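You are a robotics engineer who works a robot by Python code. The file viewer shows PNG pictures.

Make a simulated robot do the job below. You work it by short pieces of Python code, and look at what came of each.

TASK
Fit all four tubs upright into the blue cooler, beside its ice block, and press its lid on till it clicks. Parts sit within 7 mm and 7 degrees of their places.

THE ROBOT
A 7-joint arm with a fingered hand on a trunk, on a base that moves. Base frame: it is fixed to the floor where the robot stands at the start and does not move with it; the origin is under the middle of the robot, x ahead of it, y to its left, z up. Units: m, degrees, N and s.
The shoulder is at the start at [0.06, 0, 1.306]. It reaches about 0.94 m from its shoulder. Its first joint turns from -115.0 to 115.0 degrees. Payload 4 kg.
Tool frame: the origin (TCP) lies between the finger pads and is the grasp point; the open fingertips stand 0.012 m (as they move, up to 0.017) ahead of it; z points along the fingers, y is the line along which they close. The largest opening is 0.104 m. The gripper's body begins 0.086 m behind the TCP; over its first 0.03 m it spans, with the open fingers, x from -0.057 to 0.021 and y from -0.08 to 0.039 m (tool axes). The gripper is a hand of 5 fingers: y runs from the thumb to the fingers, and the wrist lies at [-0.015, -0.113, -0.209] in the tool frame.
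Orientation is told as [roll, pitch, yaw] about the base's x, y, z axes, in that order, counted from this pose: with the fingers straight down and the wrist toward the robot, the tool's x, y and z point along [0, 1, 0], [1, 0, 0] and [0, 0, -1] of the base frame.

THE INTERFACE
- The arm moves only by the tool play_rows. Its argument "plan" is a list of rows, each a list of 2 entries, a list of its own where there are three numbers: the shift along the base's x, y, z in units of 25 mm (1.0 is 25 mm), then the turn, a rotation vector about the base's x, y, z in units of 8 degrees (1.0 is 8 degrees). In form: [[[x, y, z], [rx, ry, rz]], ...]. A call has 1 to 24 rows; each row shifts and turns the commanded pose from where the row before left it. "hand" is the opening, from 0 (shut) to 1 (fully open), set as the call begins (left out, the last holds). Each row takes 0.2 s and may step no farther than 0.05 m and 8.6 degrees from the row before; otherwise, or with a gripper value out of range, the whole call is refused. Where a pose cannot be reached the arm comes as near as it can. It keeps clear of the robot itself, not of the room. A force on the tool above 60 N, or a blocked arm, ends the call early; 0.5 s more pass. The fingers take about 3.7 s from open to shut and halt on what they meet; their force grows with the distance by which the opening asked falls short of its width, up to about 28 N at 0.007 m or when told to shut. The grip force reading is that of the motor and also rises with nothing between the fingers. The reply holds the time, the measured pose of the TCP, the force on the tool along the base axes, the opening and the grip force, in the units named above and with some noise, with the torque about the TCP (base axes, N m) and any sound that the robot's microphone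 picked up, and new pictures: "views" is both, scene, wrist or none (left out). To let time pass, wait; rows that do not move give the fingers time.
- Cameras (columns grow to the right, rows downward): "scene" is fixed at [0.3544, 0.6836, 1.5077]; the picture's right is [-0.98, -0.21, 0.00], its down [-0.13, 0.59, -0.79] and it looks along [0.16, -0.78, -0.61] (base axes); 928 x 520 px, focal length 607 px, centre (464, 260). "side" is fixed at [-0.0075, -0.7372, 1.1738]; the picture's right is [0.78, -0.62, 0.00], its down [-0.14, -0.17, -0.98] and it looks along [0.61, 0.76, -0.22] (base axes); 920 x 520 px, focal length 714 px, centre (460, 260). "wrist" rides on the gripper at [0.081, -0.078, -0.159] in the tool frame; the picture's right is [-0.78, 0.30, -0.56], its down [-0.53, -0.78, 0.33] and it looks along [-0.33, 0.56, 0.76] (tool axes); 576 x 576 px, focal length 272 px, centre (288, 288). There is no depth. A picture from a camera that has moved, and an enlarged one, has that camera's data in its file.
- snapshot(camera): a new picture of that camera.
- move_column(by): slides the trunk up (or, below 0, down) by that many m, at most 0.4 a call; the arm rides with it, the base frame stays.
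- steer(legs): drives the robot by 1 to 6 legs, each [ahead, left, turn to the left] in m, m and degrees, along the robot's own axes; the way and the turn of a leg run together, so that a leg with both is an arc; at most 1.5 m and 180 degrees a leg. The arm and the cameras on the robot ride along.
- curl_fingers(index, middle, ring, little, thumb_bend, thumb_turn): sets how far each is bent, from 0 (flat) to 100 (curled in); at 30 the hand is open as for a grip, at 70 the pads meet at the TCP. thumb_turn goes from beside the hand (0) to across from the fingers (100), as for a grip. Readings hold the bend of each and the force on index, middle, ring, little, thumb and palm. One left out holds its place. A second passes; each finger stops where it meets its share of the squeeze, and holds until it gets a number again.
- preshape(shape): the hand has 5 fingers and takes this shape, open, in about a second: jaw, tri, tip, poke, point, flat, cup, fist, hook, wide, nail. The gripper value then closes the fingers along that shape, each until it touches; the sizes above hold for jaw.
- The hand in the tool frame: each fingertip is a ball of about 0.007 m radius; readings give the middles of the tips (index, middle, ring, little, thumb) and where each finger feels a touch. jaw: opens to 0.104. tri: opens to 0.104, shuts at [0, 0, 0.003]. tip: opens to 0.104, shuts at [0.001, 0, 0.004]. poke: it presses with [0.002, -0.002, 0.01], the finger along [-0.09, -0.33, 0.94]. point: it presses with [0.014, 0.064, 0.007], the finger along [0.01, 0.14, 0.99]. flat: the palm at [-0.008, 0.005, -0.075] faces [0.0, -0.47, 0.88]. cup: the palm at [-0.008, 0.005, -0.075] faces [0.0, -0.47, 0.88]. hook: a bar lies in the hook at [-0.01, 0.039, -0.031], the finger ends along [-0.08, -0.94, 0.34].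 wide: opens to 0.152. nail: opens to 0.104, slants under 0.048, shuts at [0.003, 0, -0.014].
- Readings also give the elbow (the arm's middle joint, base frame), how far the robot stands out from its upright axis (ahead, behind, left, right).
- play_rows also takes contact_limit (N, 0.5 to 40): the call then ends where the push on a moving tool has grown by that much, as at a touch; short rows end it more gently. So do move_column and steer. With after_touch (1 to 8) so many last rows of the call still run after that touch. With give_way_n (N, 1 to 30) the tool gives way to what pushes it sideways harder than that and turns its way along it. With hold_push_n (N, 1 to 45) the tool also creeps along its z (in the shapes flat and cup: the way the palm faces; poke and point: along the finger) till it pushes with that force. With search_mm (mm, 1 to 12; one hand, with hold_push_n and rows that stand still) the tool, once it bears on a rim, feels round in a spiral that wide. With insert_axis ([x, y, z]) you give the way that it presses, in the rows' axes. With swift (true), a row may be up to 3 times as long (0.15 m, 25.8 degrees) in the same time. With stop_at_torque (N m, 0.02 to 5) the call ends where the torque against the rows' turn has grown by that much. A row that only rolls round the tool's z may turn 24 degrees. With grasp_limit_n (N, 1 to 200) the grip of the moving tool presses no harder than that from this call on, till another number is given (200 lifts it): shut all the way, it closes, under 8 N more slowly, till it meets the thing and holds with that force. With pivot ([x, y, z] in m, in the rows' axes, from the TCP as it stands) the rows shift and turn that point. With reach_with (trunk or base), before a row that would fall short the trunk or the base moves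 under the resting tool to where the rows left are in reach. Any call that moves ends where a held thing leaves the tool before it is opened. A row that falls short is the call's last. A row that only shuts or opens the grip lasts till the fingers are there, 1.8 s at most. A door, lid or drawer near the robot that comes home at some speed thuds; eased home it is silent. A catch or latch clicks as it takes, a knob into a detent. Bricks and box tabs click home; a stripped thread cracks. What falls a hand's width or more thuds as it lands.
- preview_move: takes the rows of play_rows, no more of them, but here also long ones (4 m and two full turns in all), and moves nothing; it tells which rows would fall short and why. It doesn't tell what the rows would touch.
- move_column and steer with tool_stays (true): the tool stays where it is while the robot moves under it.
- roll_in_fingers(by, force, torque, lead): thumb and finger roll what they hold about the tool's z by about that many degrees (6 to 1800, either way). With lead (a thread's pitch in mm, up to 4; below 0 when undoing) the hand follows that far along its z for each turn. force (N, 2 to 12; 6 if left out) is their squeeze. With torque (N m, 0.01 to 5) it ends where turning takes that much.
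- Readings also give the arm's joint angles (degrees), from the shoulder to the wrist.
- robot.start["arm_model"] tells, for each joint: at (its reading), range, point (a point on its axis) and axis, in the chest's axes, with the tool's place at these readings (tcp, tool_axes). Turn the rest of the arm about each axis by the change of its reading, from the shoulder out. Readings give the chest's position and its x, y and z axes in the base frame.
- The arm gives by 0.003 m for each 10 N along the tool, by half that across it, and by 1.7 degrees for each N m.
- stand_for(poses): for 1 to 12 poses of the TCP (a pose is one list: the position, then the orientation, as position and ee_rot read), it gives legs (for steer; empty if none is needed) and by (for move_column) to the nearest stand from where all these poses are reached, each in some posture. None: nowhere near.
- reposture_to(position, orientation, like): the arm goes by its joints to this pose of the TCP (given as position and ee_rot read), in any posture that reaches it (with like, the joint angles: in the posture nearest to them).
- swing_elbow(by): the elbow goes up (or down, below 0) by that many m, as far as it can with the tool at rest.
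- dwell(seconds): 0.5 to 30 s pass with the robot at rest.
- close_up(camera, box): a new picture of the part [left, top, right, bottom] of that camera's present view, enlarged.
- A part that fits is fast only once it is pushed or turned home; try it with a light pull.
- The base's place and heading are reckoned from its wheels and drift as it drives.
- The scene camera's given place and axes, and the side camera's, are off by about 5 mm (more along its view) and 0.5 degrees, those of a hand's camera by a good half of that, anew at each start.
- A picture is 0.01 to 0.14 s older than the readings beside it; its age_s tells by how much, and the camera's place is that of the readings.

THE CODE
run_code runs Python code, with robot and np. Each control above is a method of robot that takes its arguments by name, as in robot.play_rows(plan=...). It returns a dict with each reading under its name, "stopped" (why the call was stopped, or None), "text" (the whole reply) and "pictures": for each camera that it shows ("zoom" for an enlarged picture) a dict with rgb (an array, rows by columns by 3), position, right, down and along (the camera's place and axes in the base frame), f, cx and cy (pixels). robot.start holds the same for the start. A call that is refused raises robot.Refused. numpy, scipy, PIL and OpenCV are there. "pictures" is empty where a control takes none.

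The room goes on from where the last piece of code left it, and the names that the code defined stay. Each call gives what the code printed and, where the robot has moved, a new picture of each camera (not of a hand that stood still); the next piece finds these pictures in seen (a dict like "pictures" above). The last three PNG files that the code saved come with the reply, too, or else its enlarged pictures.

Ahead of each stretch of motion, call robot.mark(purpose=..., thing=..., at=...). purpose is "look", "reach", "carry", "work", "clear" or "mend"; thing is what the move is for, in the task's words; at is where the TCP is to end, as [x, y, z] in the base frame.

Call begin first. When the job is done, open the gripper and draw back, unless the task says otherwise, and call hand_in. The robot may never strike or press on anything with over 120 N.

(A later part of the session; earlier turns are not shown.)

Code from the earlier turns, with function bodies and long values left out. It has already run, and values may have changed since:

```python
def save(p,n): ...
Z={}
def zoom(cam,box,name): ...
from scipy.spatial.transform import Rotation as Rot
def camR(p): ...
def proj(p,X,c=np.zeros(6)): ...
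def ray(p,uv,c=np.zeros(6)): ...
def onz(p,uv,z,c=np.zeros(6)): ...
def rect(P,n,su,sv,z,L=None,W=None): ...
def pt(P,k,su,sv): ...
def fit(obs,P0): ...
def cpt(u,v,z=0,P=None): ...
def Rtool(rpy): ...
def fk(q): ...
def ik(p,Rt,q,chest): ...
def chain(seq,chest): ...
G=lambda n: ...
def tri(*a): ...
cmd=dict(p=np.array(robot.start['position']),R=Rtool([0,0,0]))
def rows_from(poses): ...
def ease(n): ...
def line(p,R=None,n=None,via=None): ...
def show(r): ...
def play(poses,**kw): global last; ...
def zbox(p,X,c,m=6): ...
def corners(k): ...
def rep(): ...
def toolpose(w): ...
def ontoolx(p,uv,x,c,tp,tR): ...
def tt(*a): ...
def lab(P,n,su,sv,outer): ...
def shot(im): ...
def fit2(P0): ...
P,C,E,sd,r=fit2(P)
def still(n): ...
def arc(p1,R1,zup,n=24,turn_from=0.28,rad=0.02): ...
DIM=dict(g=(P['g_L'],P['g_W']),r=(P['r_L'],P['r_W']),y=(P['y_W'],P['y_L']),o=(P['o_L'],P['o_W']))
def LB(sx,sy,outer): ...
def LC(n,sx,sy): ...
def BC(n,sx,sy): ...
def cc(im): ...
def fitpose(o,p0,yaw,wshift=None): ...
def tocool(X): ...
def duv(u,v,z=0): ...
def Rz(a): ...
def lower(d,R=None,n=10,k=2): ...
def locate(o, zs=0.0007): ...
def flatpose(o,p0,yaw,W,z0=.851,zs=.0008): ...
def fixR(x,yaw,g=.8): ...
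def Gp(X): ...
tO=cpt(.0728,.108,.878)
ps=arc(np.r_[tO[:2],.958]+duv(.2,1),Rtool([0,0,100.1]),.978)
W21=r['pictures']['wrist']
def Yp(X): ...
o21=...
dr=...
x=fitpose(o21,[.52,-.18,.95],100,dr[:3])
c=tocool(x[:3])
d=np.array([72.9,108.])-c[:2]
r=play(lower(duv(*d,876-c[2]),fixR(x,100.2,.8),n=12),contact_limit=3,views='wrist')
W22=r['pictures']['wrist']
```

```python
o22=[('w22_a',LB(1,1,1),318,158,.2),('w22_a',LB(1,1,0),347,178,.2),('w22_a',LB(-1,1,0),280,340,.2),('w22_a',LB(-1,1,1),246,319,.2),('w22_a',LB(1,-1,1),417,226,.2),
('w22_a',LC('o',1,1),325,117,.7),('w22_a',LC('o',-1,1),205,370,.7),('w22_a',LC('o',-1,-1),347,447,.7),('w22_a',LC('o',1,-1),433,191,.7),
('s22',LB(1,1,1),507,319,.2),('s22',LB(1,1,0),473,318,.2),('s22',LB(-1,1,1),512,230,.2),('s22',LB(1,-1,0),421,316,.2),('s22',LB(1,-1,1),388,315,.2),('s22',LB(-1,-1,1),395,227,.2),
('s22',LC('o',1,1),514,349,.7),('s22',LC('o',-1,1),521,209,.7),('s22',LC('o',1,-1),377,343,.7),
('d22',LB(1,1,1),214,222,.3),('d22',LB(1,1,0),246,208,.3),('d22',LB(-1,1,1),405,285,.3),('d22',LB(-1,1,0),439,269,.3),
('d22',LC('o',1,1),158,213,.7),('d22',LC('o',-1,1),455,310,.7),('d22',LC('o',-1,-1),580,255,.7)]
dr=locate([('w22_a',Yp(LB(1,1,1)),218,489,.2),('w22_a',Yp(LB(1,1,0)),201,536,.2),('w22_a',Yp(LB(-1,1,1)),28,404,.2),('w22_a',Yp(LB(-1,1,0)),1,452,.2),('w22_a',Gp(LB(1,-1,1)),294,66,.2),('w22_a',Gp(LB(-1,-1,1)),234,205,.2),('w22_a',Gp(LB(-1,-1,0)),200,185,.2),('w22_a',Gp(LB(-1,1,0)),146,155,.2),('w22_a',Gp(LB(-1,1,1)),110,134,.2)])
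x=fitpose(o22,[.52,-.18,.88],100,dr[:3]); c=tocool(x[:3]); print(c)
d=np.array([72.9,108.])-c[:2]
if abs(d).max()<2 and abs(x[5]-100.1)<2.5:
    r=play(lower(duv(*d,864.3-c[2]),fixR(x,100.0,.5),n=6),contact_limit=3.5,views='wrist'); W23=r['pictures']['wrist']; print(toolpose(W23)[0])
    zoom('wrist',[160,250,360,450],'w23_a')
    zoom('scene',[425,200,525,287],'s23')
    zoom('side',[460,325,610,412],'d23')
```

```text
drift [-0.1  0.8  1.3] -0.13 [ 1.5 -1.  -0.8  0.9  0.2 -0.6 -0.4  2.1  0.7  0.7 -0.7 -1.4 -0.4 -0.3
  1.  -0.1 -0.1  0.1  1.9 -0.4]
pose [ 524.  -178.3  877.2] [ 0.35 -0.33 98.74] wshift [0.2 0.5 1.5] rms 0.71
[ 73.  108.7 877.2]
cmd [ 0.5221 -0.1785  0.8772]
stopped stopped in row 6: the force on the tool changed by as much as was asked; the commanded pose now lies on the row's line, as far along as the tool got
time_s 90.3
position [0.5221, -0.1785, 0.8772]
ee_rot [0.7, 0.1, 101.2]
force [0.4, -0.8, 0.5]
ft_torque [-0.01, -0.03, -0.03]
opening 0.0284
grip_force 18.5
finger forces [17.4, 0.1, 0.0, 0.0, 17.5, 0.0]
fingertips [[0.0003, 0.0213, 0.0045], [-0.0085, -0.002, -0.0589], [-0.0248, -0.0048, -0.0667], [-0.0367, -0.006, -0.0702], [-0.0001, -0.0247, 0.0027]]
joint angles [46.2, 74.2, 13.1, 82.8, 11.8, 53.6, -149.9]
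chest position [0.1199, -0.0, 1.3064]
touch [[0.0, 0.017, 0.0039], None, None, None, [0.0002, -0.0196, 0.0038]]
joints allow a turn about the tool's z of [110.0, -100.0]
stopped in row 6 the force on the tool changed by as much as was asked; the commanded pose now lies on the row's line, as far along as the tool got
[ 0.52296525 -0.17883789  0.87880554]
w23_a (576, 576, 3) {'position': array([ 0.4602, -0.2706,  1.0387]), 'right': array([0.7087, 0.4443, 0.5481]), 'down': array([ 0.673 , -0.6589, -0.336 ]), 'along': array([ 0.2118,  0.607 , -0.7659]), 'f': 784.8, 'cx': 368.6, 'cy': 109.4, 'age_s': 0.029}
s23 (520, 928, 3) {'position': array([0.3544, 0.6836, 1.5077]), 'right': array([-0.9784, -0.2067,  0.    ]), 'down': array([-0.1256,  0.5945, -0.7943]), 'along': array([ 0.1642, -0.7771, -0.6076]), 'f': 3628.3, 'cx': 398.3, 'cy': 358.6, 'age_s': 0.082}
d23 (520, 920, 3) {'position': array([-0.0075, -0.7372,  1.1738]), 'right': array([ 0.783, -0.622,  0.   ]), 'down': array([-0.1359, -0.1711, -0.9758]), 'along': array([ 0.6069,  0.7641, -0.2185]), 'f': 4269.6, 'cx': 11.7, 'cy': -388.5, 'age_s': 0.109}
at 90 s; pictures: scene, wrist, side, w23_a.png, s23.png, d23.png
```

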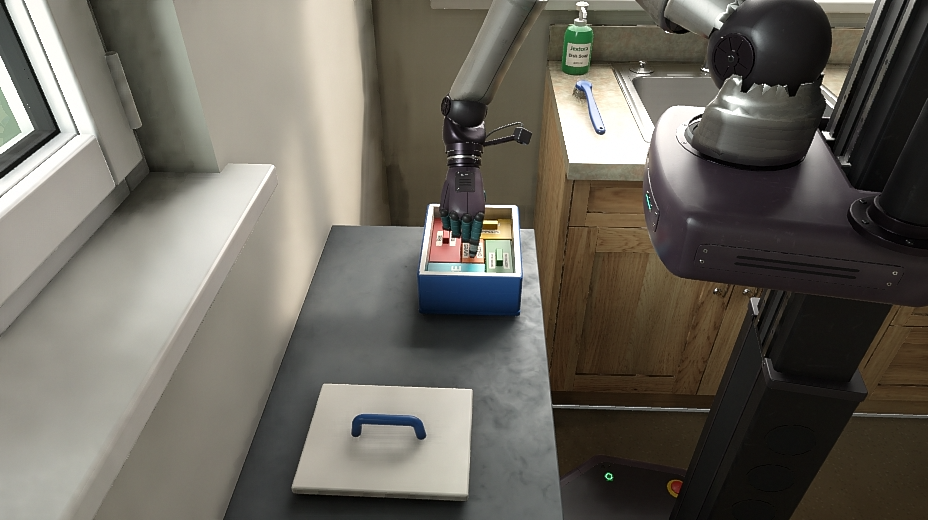

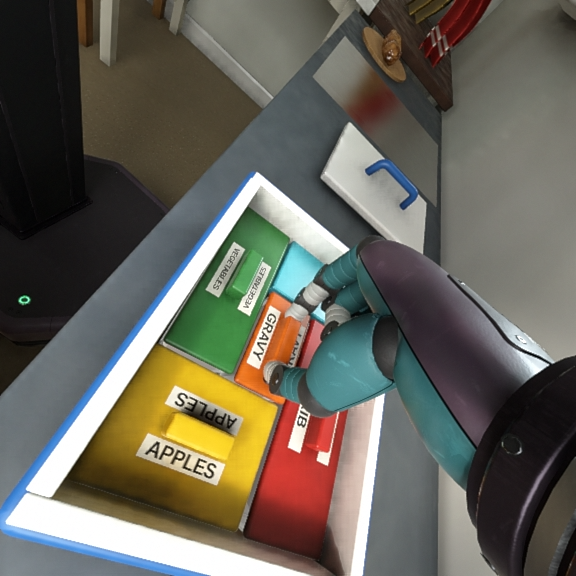

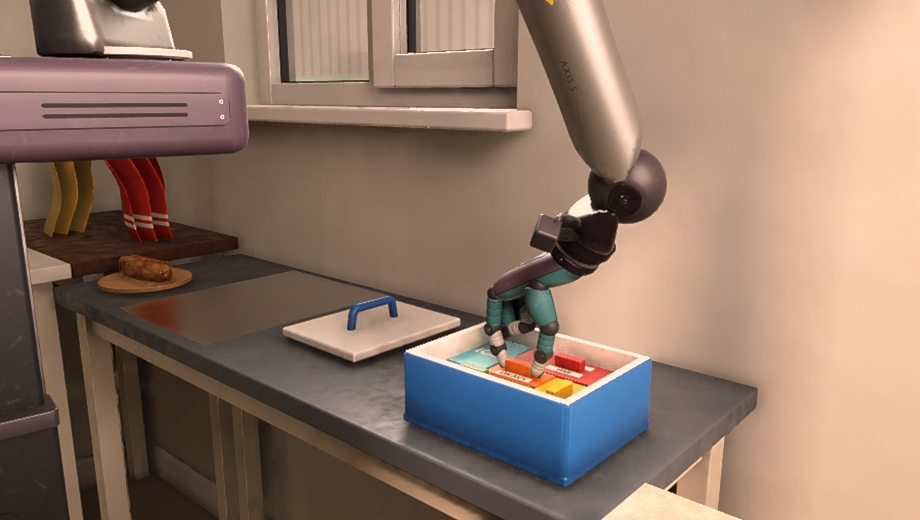

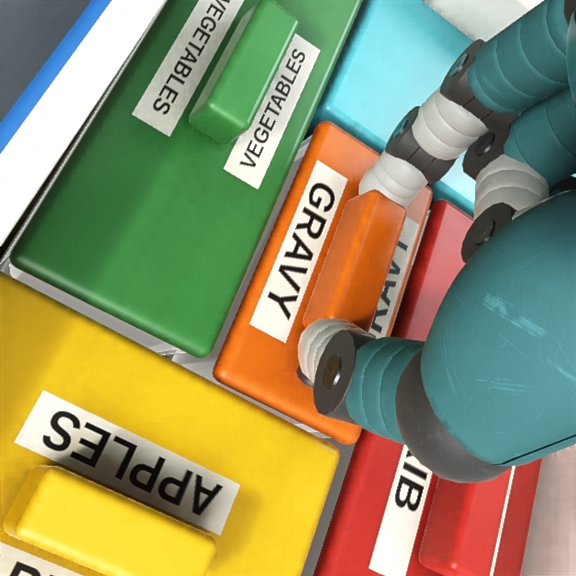

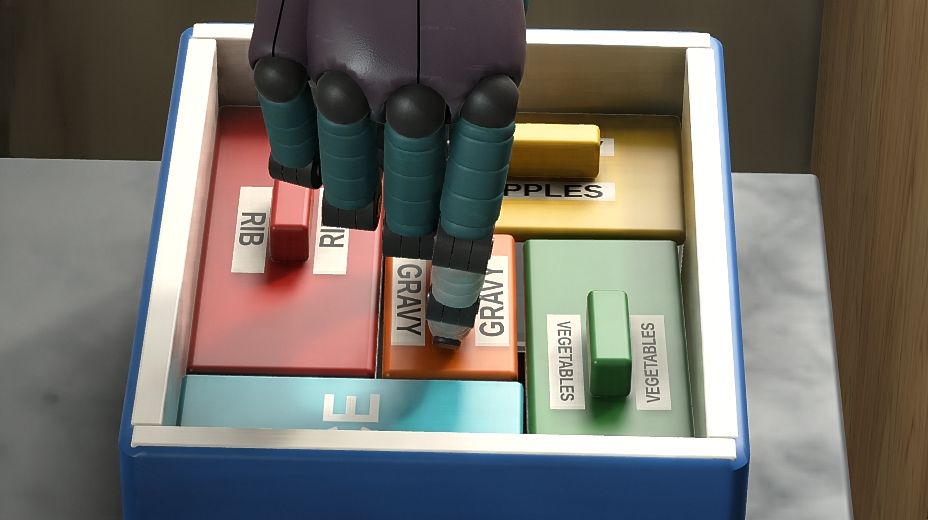

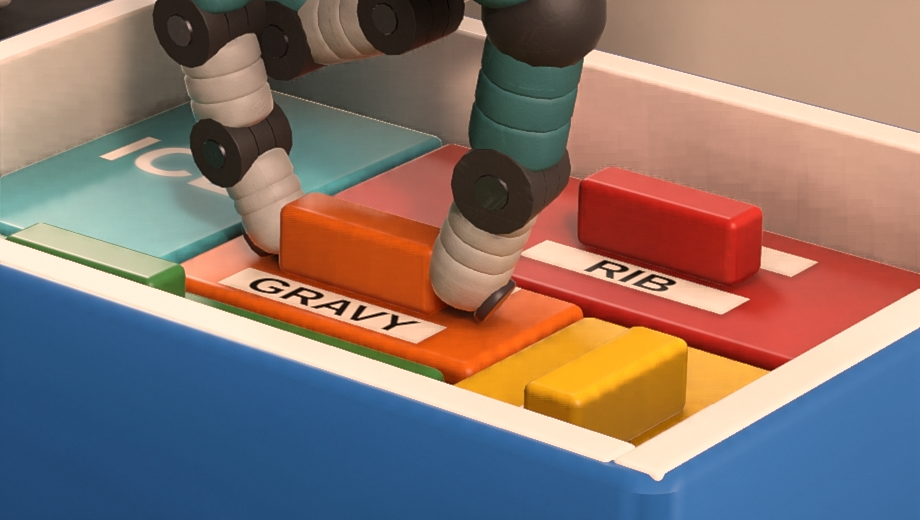

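```python
print('feet',tri((Z['s_l'],(352,227),C[0]),(Z['d_l'],(553,135),C[1])),tri((Z['s_l'],(605,236),C[0]),(Z['d_l'],(367,191),C[1])))
def onplane(p,uv,c,X0,n):
    o,d=ray(p,uv,c); return o+d*np.dot(X0-o,n)/np.dot(d,n)
L0=np.array([P['l_x'],P['l_y'],P['l_z']]); nl=Rz(np.degrees(P['l_a']))@[0,1,0]
bar=[onplane(Z['s_l'],(475,173),C[0],L0,nl),onplane(Z['d_l'],(462,83),C[1],L0,nl)]; print(L0,bar,'dia',40/2338*np.linalg.norm(bar[0]-Z['s_l']['position'])*.92)
robot.mark(purpose='clear',thing='orange gravy tub',at=[.523,-.178,.925])
r=play(still(3)+line(cmd['p']+[0,0,.048],n=5),hand=0.55)
robot.mark(purpose='reach',thing='cooler lid',at=[float(L0[0]),float(L0[1]),.853])
r=robot.preshape(shape='tri')
ps=line(np.r_[L0[:2],.882],Rtool([0,0,90+np.degrees(P['l_a'])]),n=16,via=np.array([.562,.17,.97]))
print(robot.preview_move(plan=rows_from(ps))['text'])
r=play(ps,hand=.32,views='wrist'); W24=r['pictures']['wrist']; print(toolpose(W24)[0])
zoom('wrist',[60,180,420,540],'w24_a')
zoom('scene',[425,200,525,287],'s24c')
zoom('side',[320,255,430,345],'d24')
```

```text
feet [0.6084751  0.20943283 0.82033304] [0.51942765 0.19458229 0.82047892]
[0.56369977 0.20013626 0.81942542] [array([0.56327604, 0.20006655, 0.85060054]), array([0.5634501 , 0.20009518, 0.85133198])] dia 0.013255368552222766
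cmd [ 0.5221 -0.1785  0.9252]
stopped None
time_s 93.2
position [0.5218, -0.1782, 0.9257]
ee_rot [0.7, 0.0, 101.2]
force [-1.0, 0.3, 0.1]
ft_torque [0.03, -0.02, 0.01]
opening 0.0584
grip_force 0.1
finger forces [0.0, 0.0, 0.0, 0.0, 0.1, 0.0]
fingertips [[0.0004, 0.0361, 0.0037], [-0.0088, -0.0036, -0.0474], [-0.025, -0.0072, -0.0554], [-0.037, -0.0078, -0.0624], [0.0004, -0.037, 0.0026]]
joint angles [47.0, 67.3, 14.1, 87.3, 11.8, 55.8, -148.3]
chest position [0.1197, 0.0001, 1.3064]
joints allow a turn about the tool's z of [140.0, -100.0]
every row is in reach
fingertips at the last pose, as now bent (base frame): [[0.547, 0.253, 0.877], [0.564, 0.253, 0.876], [0.59, 0.198, 0.936], [0.602, 0.199, 0.943], [0.574, 0.142, 0.879]]
cmd [0.5637 0.2001 0.882 ]
stopped None
time_s 97.7
position [0.5643, 0.2022, 0.881]
ee_rot [0.0, 0.1, 99.3]
force [1.2, 0.1, 0.4]
ft_torque [0.0, -0.01, 0.01]
opening 0.0335
grip_force 0.0
finger forces [0.0, 0.0, 0.0, 0.0, 0.0, 0.0]
fingertips [[0.0085, 0.0246, 0.0051], [-0.0086, 0.0243, 0.0043], [-0.025, -0.0072, -0.0554], [-0.0363, -0.0091, -0.0623], [-0.0003, -0.0246, 0.0029]]
joint angles [9.9, 75.2, 27.6, 93.7, 26.7, 21.9, -125.6]
chest position [0.1201, 0.0012, 1.307]
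joints allow a turn about the tool's z of [80.0, -140.0]
[0.56516813 0.20193607 0.88184228]
w24_a (576, 576, 3) {'position': array([0.4977, 0.1119, 1.0408]), 'right': array([0.718 , 0.4181, 0.5565]), 'down': array([ 0.6533, -0.6806, -0.3316]), 'along': array([ 0.2402,  0.6017, -0.7617]), 'f': 436.0, 'cx': 364.8, 'cy': 172.8, 'age_s': 0.023}
s24c (520, 928, 3) {'position': array([0.3544, 0.6836, 1.5077]), 'right': array([-0.9784, -0.2067,  0.    ]), 'down': array([-0.1256,  0.5945, -0.7943]), 'along': array([ 0.1642, -0.7771, -0.6076]), 'f': 3628.3, 'cx': 398.3, 'cy': 358.6, 'age_s': 0.077}
d24 (520, 920, 3) {'position': array([-0.0075, -0.7372,  1.1738]), 'right': array([ 0.783, -0.622,  0.   ]), 'down': array([-0.1359, -0.1711, -0.9758]), 'along': array([ 0.6069,  0.7641, -0.2185]), 'f': 4127.3, 'cx': 951.1, 'cy': 28.9, 'age_s': 0.103}
at 98 s; pictures: scene, wrist, side, w24_a.png, s24c.png, d24.png
```

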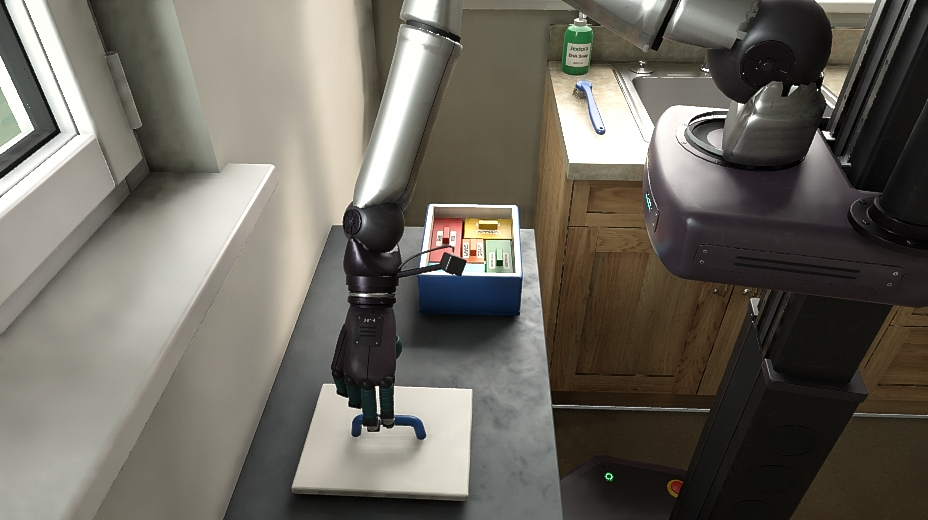

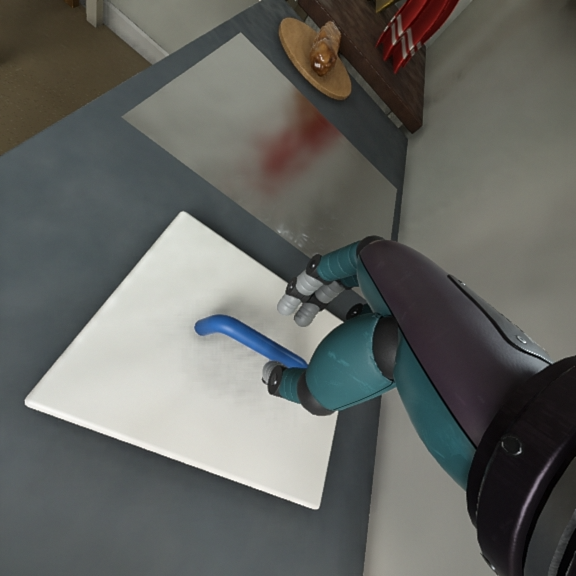

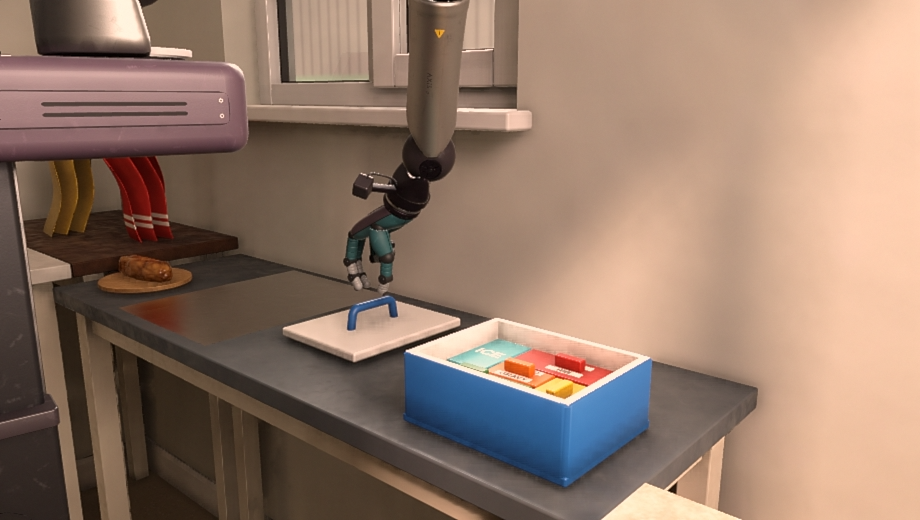

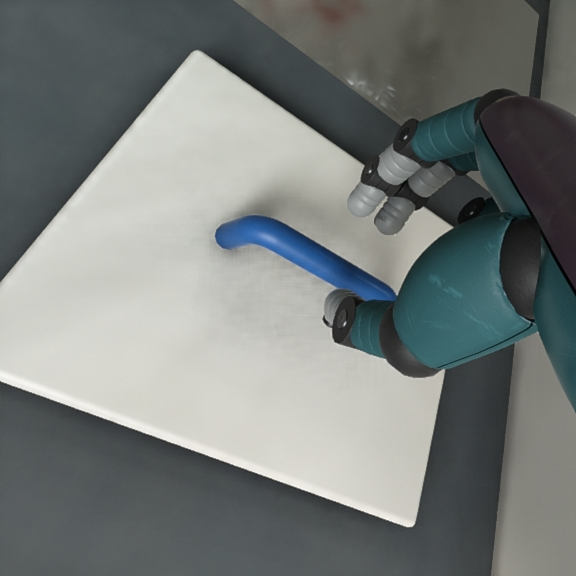

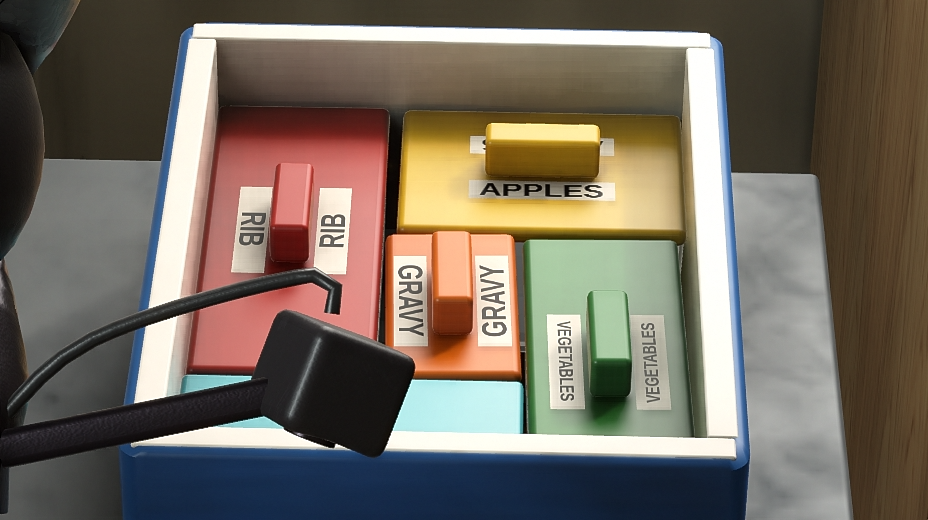

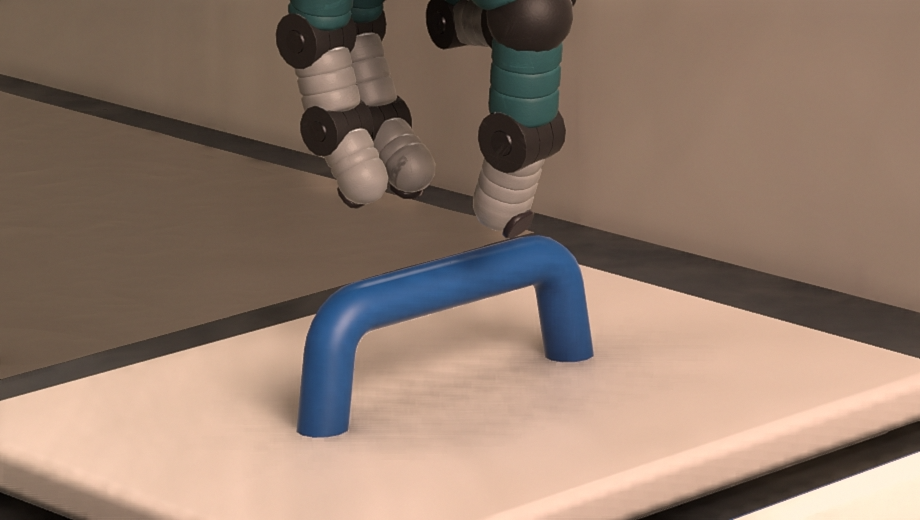

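```python
DIM['l']=(P['l_L'],P['l_W']); Z['w24']=W24
x,rel=flatpose([('w24_a',LC('l',-1,1),197,48,.7),('w24_a',LC('l',1,-1),416,526,.7),('w24',LC('l',-1,-1),23.5,403,.7)],L0,9,W24,z0=.820)
mid=(ontoolx(Z['d24'],(503,203),0,C[1],*toolpose(W24))+ontoolx(Z['d24'],(386,173),0,C[1],*toolpose(W24)))/2; print(mid,ontoolx(Z['d24'],(447,281),0,C[1],*toolpose(W24)))
d=np.r_[rel[:2],-.0275]; print(d)
if abs(d[:2]).max()<.004:
    r=play(lower(d,n=6),contact_limit=4)
    if not r['stopped']:
        r=play(still(2),hand=0,grasp_limit_n=200,views='wrist'); W25=r['pictures']['wrist']; print(toolpose(W25)[0])
        zoom('wrist',[200,260,360,420],'w25_a')
        zoom('side',[320,265,430,345],'d25')
```

```text
pose [565.7 201.5 820.4] 9.43 rel [  0.6  -0.4 -61.4] rms 0.55
[0.         1.61529121 4.21051983] [ 0.          1.30299648 30.67273796]
[ 0.00057891 -0.00042797 -0.0275    ]
cmd [0.5643 0.1997 0.8545]
stopped None
time_s 99.5
position [0.5648, 0.2018, 0.8554]
ee_rot [-0.1, 0.1, 99.3]
force [-0.2, 0.2, -0.5]
ft_torque [0.0, 0.0, 0.02]
opening 0.0335
grip_force 0.1
finger forces [0.1, 0.1, 0.0, 0.0, 0.0, 0.0]
fingertips [[0.0085, 0.0246, 0.0051], [-0.0086, 0.0243, 0.0043], [-0.025, -0.0072, -0.0554], [-0.0363, -0.0091, -0.0623], [-0.0003, -0.0246, 0.0029]]
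joint angles [9.9, 79.6, 27.5, 90.6, 25.7, 21.2, -126.7]
chest position [0.12, 0.0012, 1.307]
joints allow a turn about the tool's z of [70.0, -140.0]
cmd [0.5643 0.1997 0.8545]
stopped None
time_s 102.6
position [0.5637, 0.2013, 0.8535]
ee_rot [-0.1, 0.1, 99.2]
force [1.2, 1.0, 0.5]
ft_torque [-0.01, -0.07, -0.01]
opening 0.0061
grip_force 28.0
finger forces [15.2, 13.1, 0.0, 0.0, 27.9, 0.0]
fingertips [[0.0102, 0.0104, 0.004], [-0.0092, 0.0104, 0.0043], [-0.0245, -0.0051, -0.0643], [-0.037, -0.0056, -0.0696], [0.0013, -0.0117, 0.0026]]
joint angles [10.0, 79.6, 27.6, 90.8, 25.7, 21.0, -126.8]
chest position [0.12, 0.0012, 1.307]
mean force [0.28, 0.18, 0.29]
touch [[0.0107, 0.0058, 0.0035], [-0.009, 0.0063, 0.0039], None, None, [0.0012, -0.0081, 0.0025]]
joints allow a turn about the tool's z of [70.0, -140.0]
[0.56585874 0.20207212 0.8544297 ]
w25_a (576, 576, 3) {'position': array([0.4981, 0.1121, 1.0133]), 'right': array([0.7181, 0.4169, 0.5574]), 'down': array([ 0.6527, -0.6815, -0.3311]), 'along': array([ 0.2418,  0.6015, -0.7614]), 'f': 981.0, 'cx': 316.8, 'cy': 100.8, 'age_s': 0.027}
d25 (520, 920, 3) {'position': array([-0.0075, -0.7372,  1.1738]), 'right': array([ 0.783, -0.622,  0.   ]), 'down': array([-0.1359, -0.1711, -0.9758]), 'along': array([ 0.6069,  0.7641, -0.2185]), 'f': 4643.2, 'cx': 1012.5, 'cy': -32.5, 'age_s': 0.074}
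at 103 s; pictures: scene, wrist, side, w25_a.png, d25.png
```

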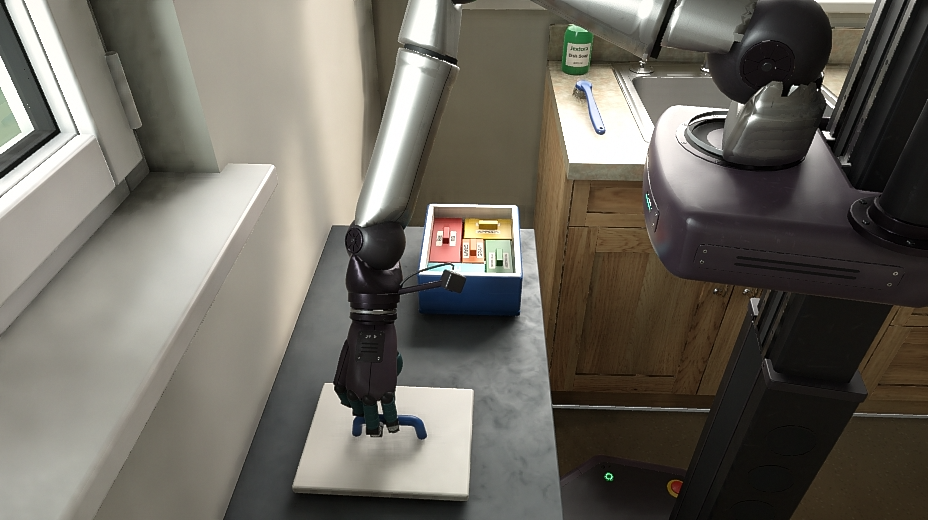

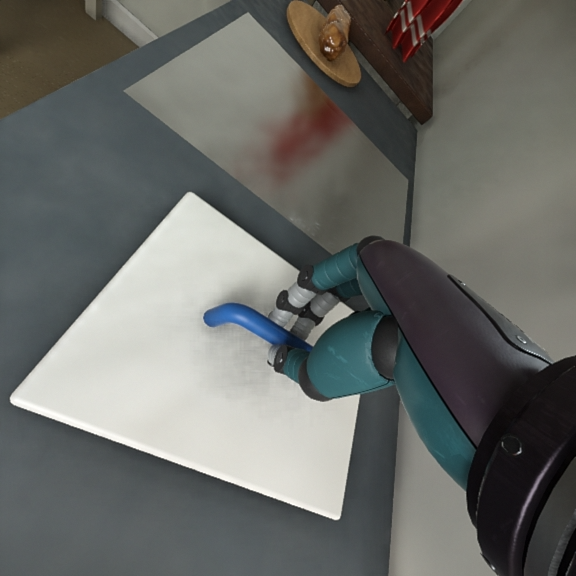

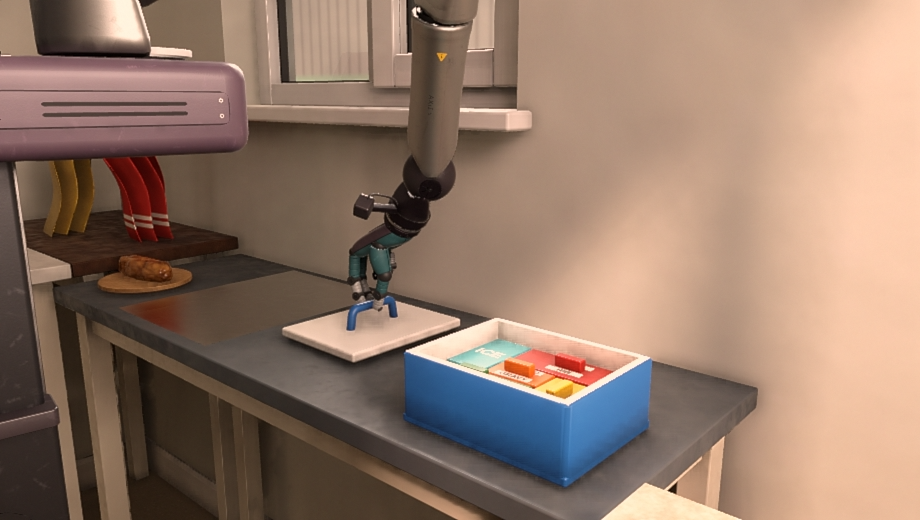

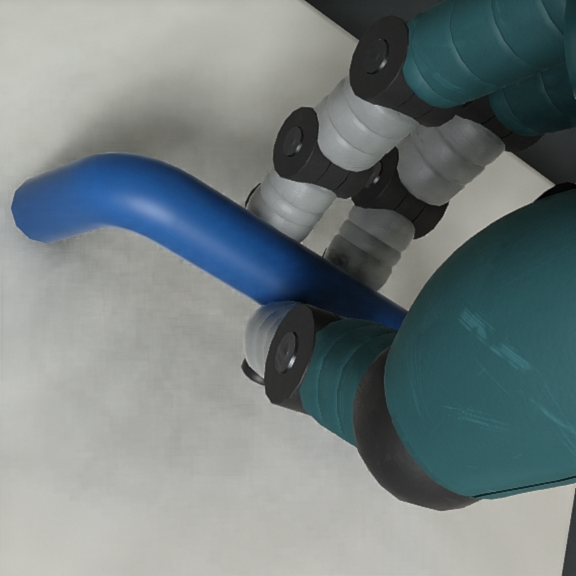

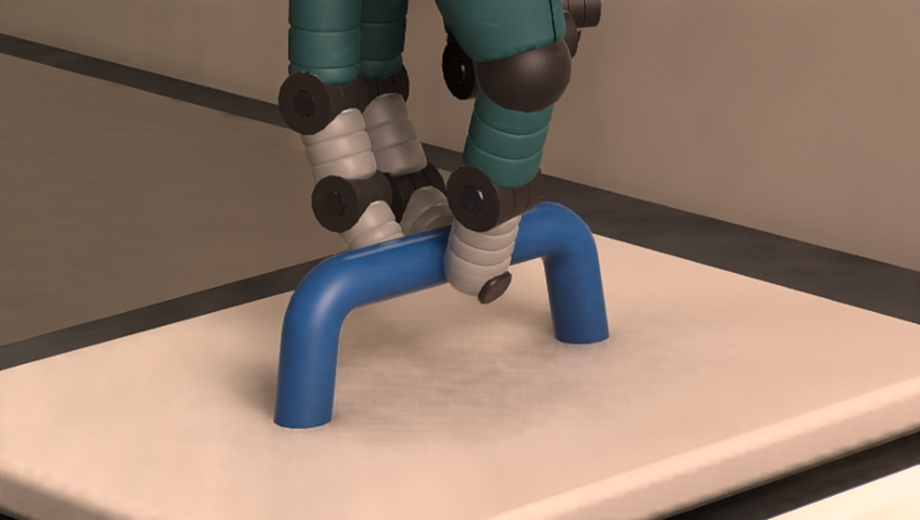

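```python
tL=np.array([P['c_x'],P['c_y'],.935])
robot.mark(purpose='carry',thing='cooler lid',at=list(map(float,tL)))
ps=arc(np.r_[tL[:2],.958]+duv(.3,-.8),Rtool([0,0,10.0]),.985,turn_from=.18,rad=.035)
print(robot.preview_move(plan=rows_from(ps))['text'])
r=play(ps,views='wrist'); W26=r['pictures']['wrist']; Z['w26']=W26; print(toolpose(W26)[0],tL)
zoom('wrist',[0,180,350,530],'w26_a')
zoom('scene',[405,180,535,290],'s26')
zoom('side',[395,285,660,430],'d26')
```

```text
every row is in reach
fingertips at the last pose, as now bent (base frame): [[0.537, -0.174, 0.953], [0.54, -0.193, 0.953], [0.528, -0.212, 1.022], [0.529, -0.224, 1.027], [0.517, -0.187, 0.954]]
cmd [ 0.5283 -0.1867  0.958 ]
stopped None
time_s 108.6
position [0.5279, -0.1868, 0.9572]
ee_rot [0.1, 0.1, 10.2]
force [-0.5, 0.5, -2.3]
ft_torque [-0.03, -0.01, 0.03]
opening 0.0061
grip_force 28.3
finger forces [11.7, 15.0, 0.0, 0.1, 26.6, 0.0]
fingertips [[0.0075, 0.0107, 0.0038], [-0.009, 0.0092, 0.0046], [-0.0253, -0.0042, -0.0654], [-0.037, -0.0056, -0.0696], [0.0013, -0.0117, 0.0026]]
joint angles [87.2, 72.7, 48.8, 119.0, 41.7, -14.2, -123.0]
chest position [0.1183, -0.0004, 1.3059]
touch [[0.0077, 0.0068, 0.0049], [-0.0081, 0.0062, 0.0039], None, None, [0.0013, -0.0085, 0.0031]]
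joints allow a turn about the tool's z of [270.0, -190.0]
[ 0.52755883 -0.18716256  0.95701884] [ 0.52790445 -0.18599596  0.935     ]
w26_a (576, 576, 3) {'position': array([ 0.4366, -0.121 ,  1.116 ]), 'right': array([ 0.4294, -0.7111,  0.5566]), 'down': array([-0.6707, -0.6639, -0.3308]), 'along': array([ 0.6048, -0.2313, -0.762 ]), 'f': 448.5, 'cx': 474.0, 'cy': 177.7, 'age_s': 0.053}
s26 (520, 928, 3) {'position': array([0.3544, 0.6836, 1.5077]), 'right': array([-0.9784, -0.2067,  0.    ]), 'down': array([-0.1256,  0.5945, -0.7943]), 'along': array([ 0.1642, -0.7771, -0.6076]), 'f': 2869.7, 'cx': 435.6, 'cy': 378.2, 'age_s': 0.106}
d26 (520, 920, 3) {'position': array([-0.0075, -0.7372,  1.1738]), 'right': array([ 0.783, -0.622,  0.   ]), 'down': array([-0.1359, -0.1711, -0.9758]), 'along': array([ 0.6069,  0.7641, -0.2185]), 'f': 2480.0, 'cx': 225.7, 'cy': -78.5, 'age_s': 0.066}
at 109 s; pictures: scene, wrist, side, w26_a.png, s26.png, d26.png
```

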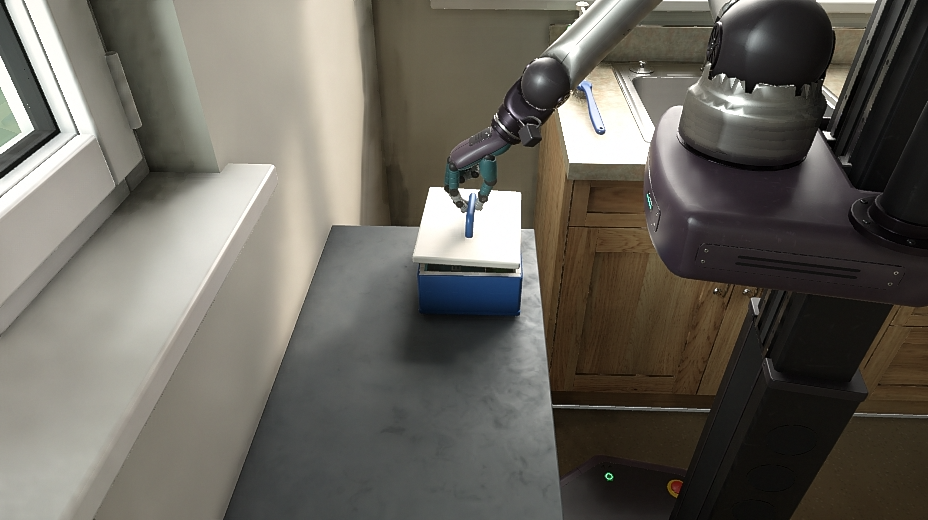

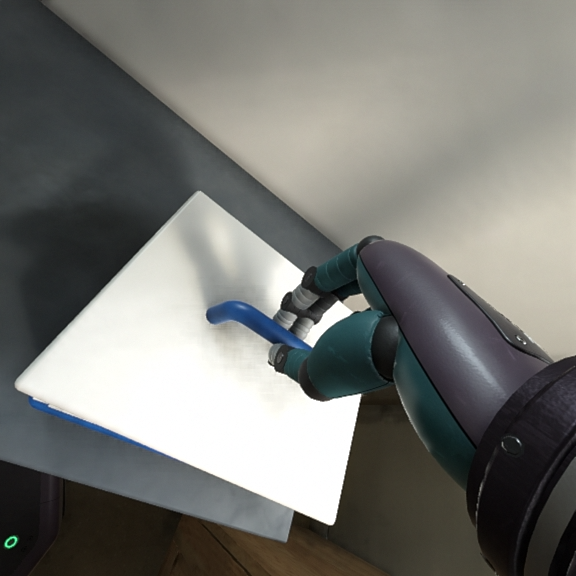

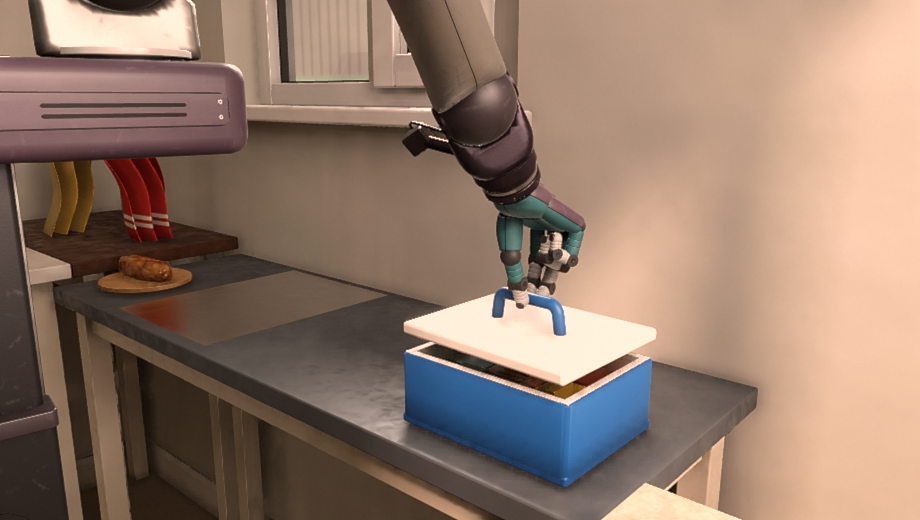

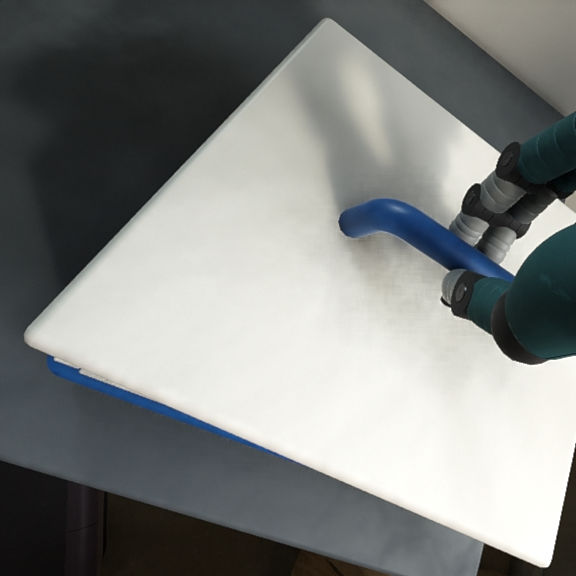

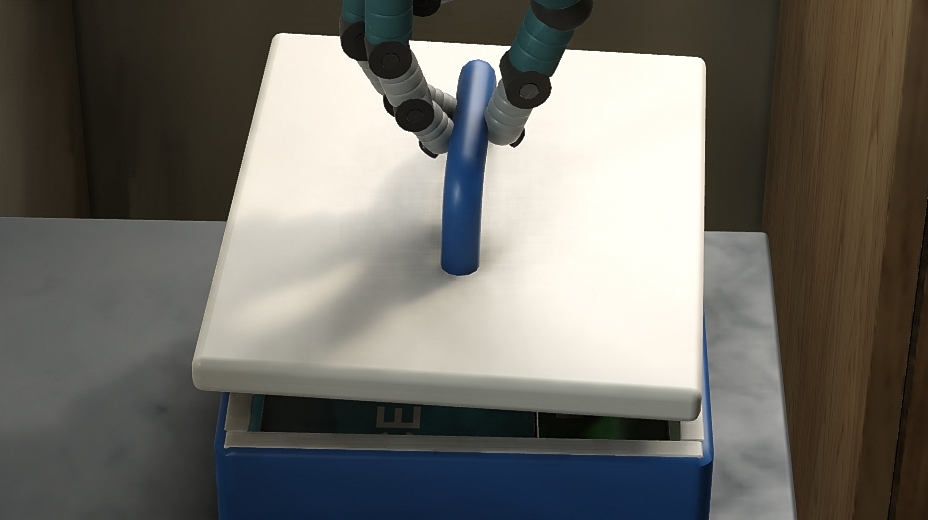

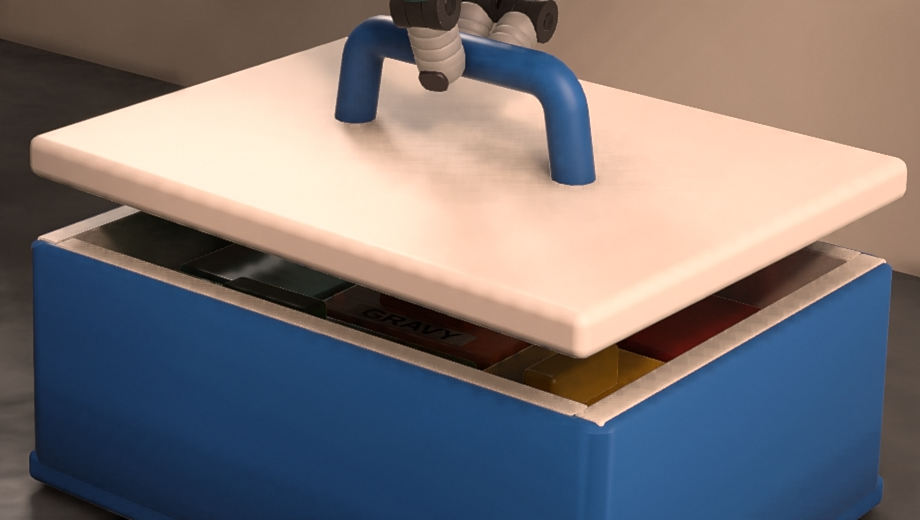

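```python
o26=[('w26_a',LC('l',-1,1),330,16,.7),('w26_a',LC('l',-1,-1),23,338,.7),('w26_a',LC('l',1,-1),550,571,.7),
('s26',LC('l',1,1),274,32,.7),('s26',LC('l',1,-1),706,58,.7),('s26',LC('l',-1,1),191,366,.7),('s26',LC('l',-1,-1),702,396,.7),
('d26',LC('l',-1,-1),29,140,.7),('d26',LC('l',1,-1),582,320,.7),('d26',LC('l',1,1),908,159,.7),('d26',[.045,0,.001],574,179,.7),('d26',[-.045,0,.001],355,118,.7),('s26',[-.045,0,.001],460,265,.7)]
x=fitpose(o26,[.53,-.18,.92],-80,np.array([.0003,.0008,.0008])); c=tocool(x[:3]); print(c, tocool(x[:3]+Rot.from_euler('xyz',x[3:6],degrees=True).apply([0,0,-.019])))
print([tocool(onz(Z['d26'],uv,P['c_z'],C[1])) for uv in [(590,406),(848,262),(73,237)]])
tp=toolpose(W26)[0]+x[6:]
dR=fixR(x,-79.96,1)@cmd['R'].T; newc=tp+dR@(x[:3]-tp); print(tocool(newc), np.degrees(Rot.from_matrix(dR).as_rotvec()))
```

```text
pose [ 528.5 -185.4  923. ] [  1.24  -0.09 -82.79] wshift [1.3 1.7 0.5] rms 0.95
[ 76.2 100.8 923. ] [ 76.6 100.8 904. ]
[array([  0.8,   0.2, 889. ]), array([150.,  -0., 889.]), array([  0.6, 201.7, 889. ])]
[ 75.4 100.9 923. ] [-0.09808401  1.23596374  2.83203141]
at 109 s; pictures: none, as the robot has not moved
```

```python
r=play(lower(duv(.1,-.4,-12.5),fixR(x,-79.96,.9),n=5,k=3),contact_limit=4,views='wrist'); W27=r['pictures']['wrist']; print(toolpose(W27)[0])
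zoom('wrist',[0,180,350,530],'w27_a')
zoom('scene',[405,180,535,290],'s27')
zoom('side',[395,285,660,430],'d27')
```

```text
cmd [ 0.5285 -0.1871  0.9455]
stopped None
time_s 110.1
position [0.5292, -0.1867, 0.9451]
ee_rot [0.1, 1.1, 12.6]
force [0.5, 0.4, -2.2]
ft_torque [0.01, 0.01, 0.03]
opening 0.007
grip_force 27.9
finger forces [11.9, 14.3, 0.1, 0.1, 26.0, 0.0]
fingertips [[0.0067, 0.0104, 0.0039], [-0.0113, 0.0099, 0.0038], [-0.0253, -0.0042, -0.0654], [-0.037, -0.0056, -0.0696], [-0.0014, -0.0118, 0.003]]
joint angles [84.2, 72.4, 45.8, 116.9, 42.2, -11.4, -123.9]
chest position [0.1184, -0.0004, 1.3059]
touch [[0.0073, 0.0062, 0.004], [-0.01, 0.0063, 0.0035], None, None, [-0.0016, -0.0086, 0.004]]
joints allow a turn about the tool's z of [260.0, -190.0]
[ 0.53127913 -0.18686484  0.94598043]
w27_a (576, 576, 3) {'position': array([ 0.4403, -0.1243,  1.1064]), 'right': array([ 0.4686, -0.6911,  0.5502]), 'down': array([-0.6474, -0.6924, -0.3184]), 'along': array([ 0.6011, -0.2069, -0.7719]), 'f': 448.5, 'cx': 474.0, 'cy': 177.7, 'age_s': 0.038}
s27 (520, 928, 3) {'position': array([0.3544, 0.6836, 1.5077]), 'right': array([-0.9784, -0.2067,  0.    ]), 'down': array([-0.1256,  0.5945, -0.7943]), 'along': array([ 0.1642, -0.7771, -0.6076]), 'f': 2869.7, 'cx': 435.6, 'cy': 378.2, 'age_s': 0.092}
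d27 (520, 920, 3) {'position': array([-0.0075, -0.7372,  1.1738]), 'right': array([ 0.783, -0.622,  0.   ]), 'down': array([-0.1359, -0.1711, -0.9758]), 'along': array([ 0.6069,  0.7641, -0.2185]), 'f': 2480.0, 'cx': 225.7, 'cy': -78.5, 'age_s': 0.118}
at 110 s; pictures: scene, wrist, side, w27_a.png, s27.png, d27.png
```

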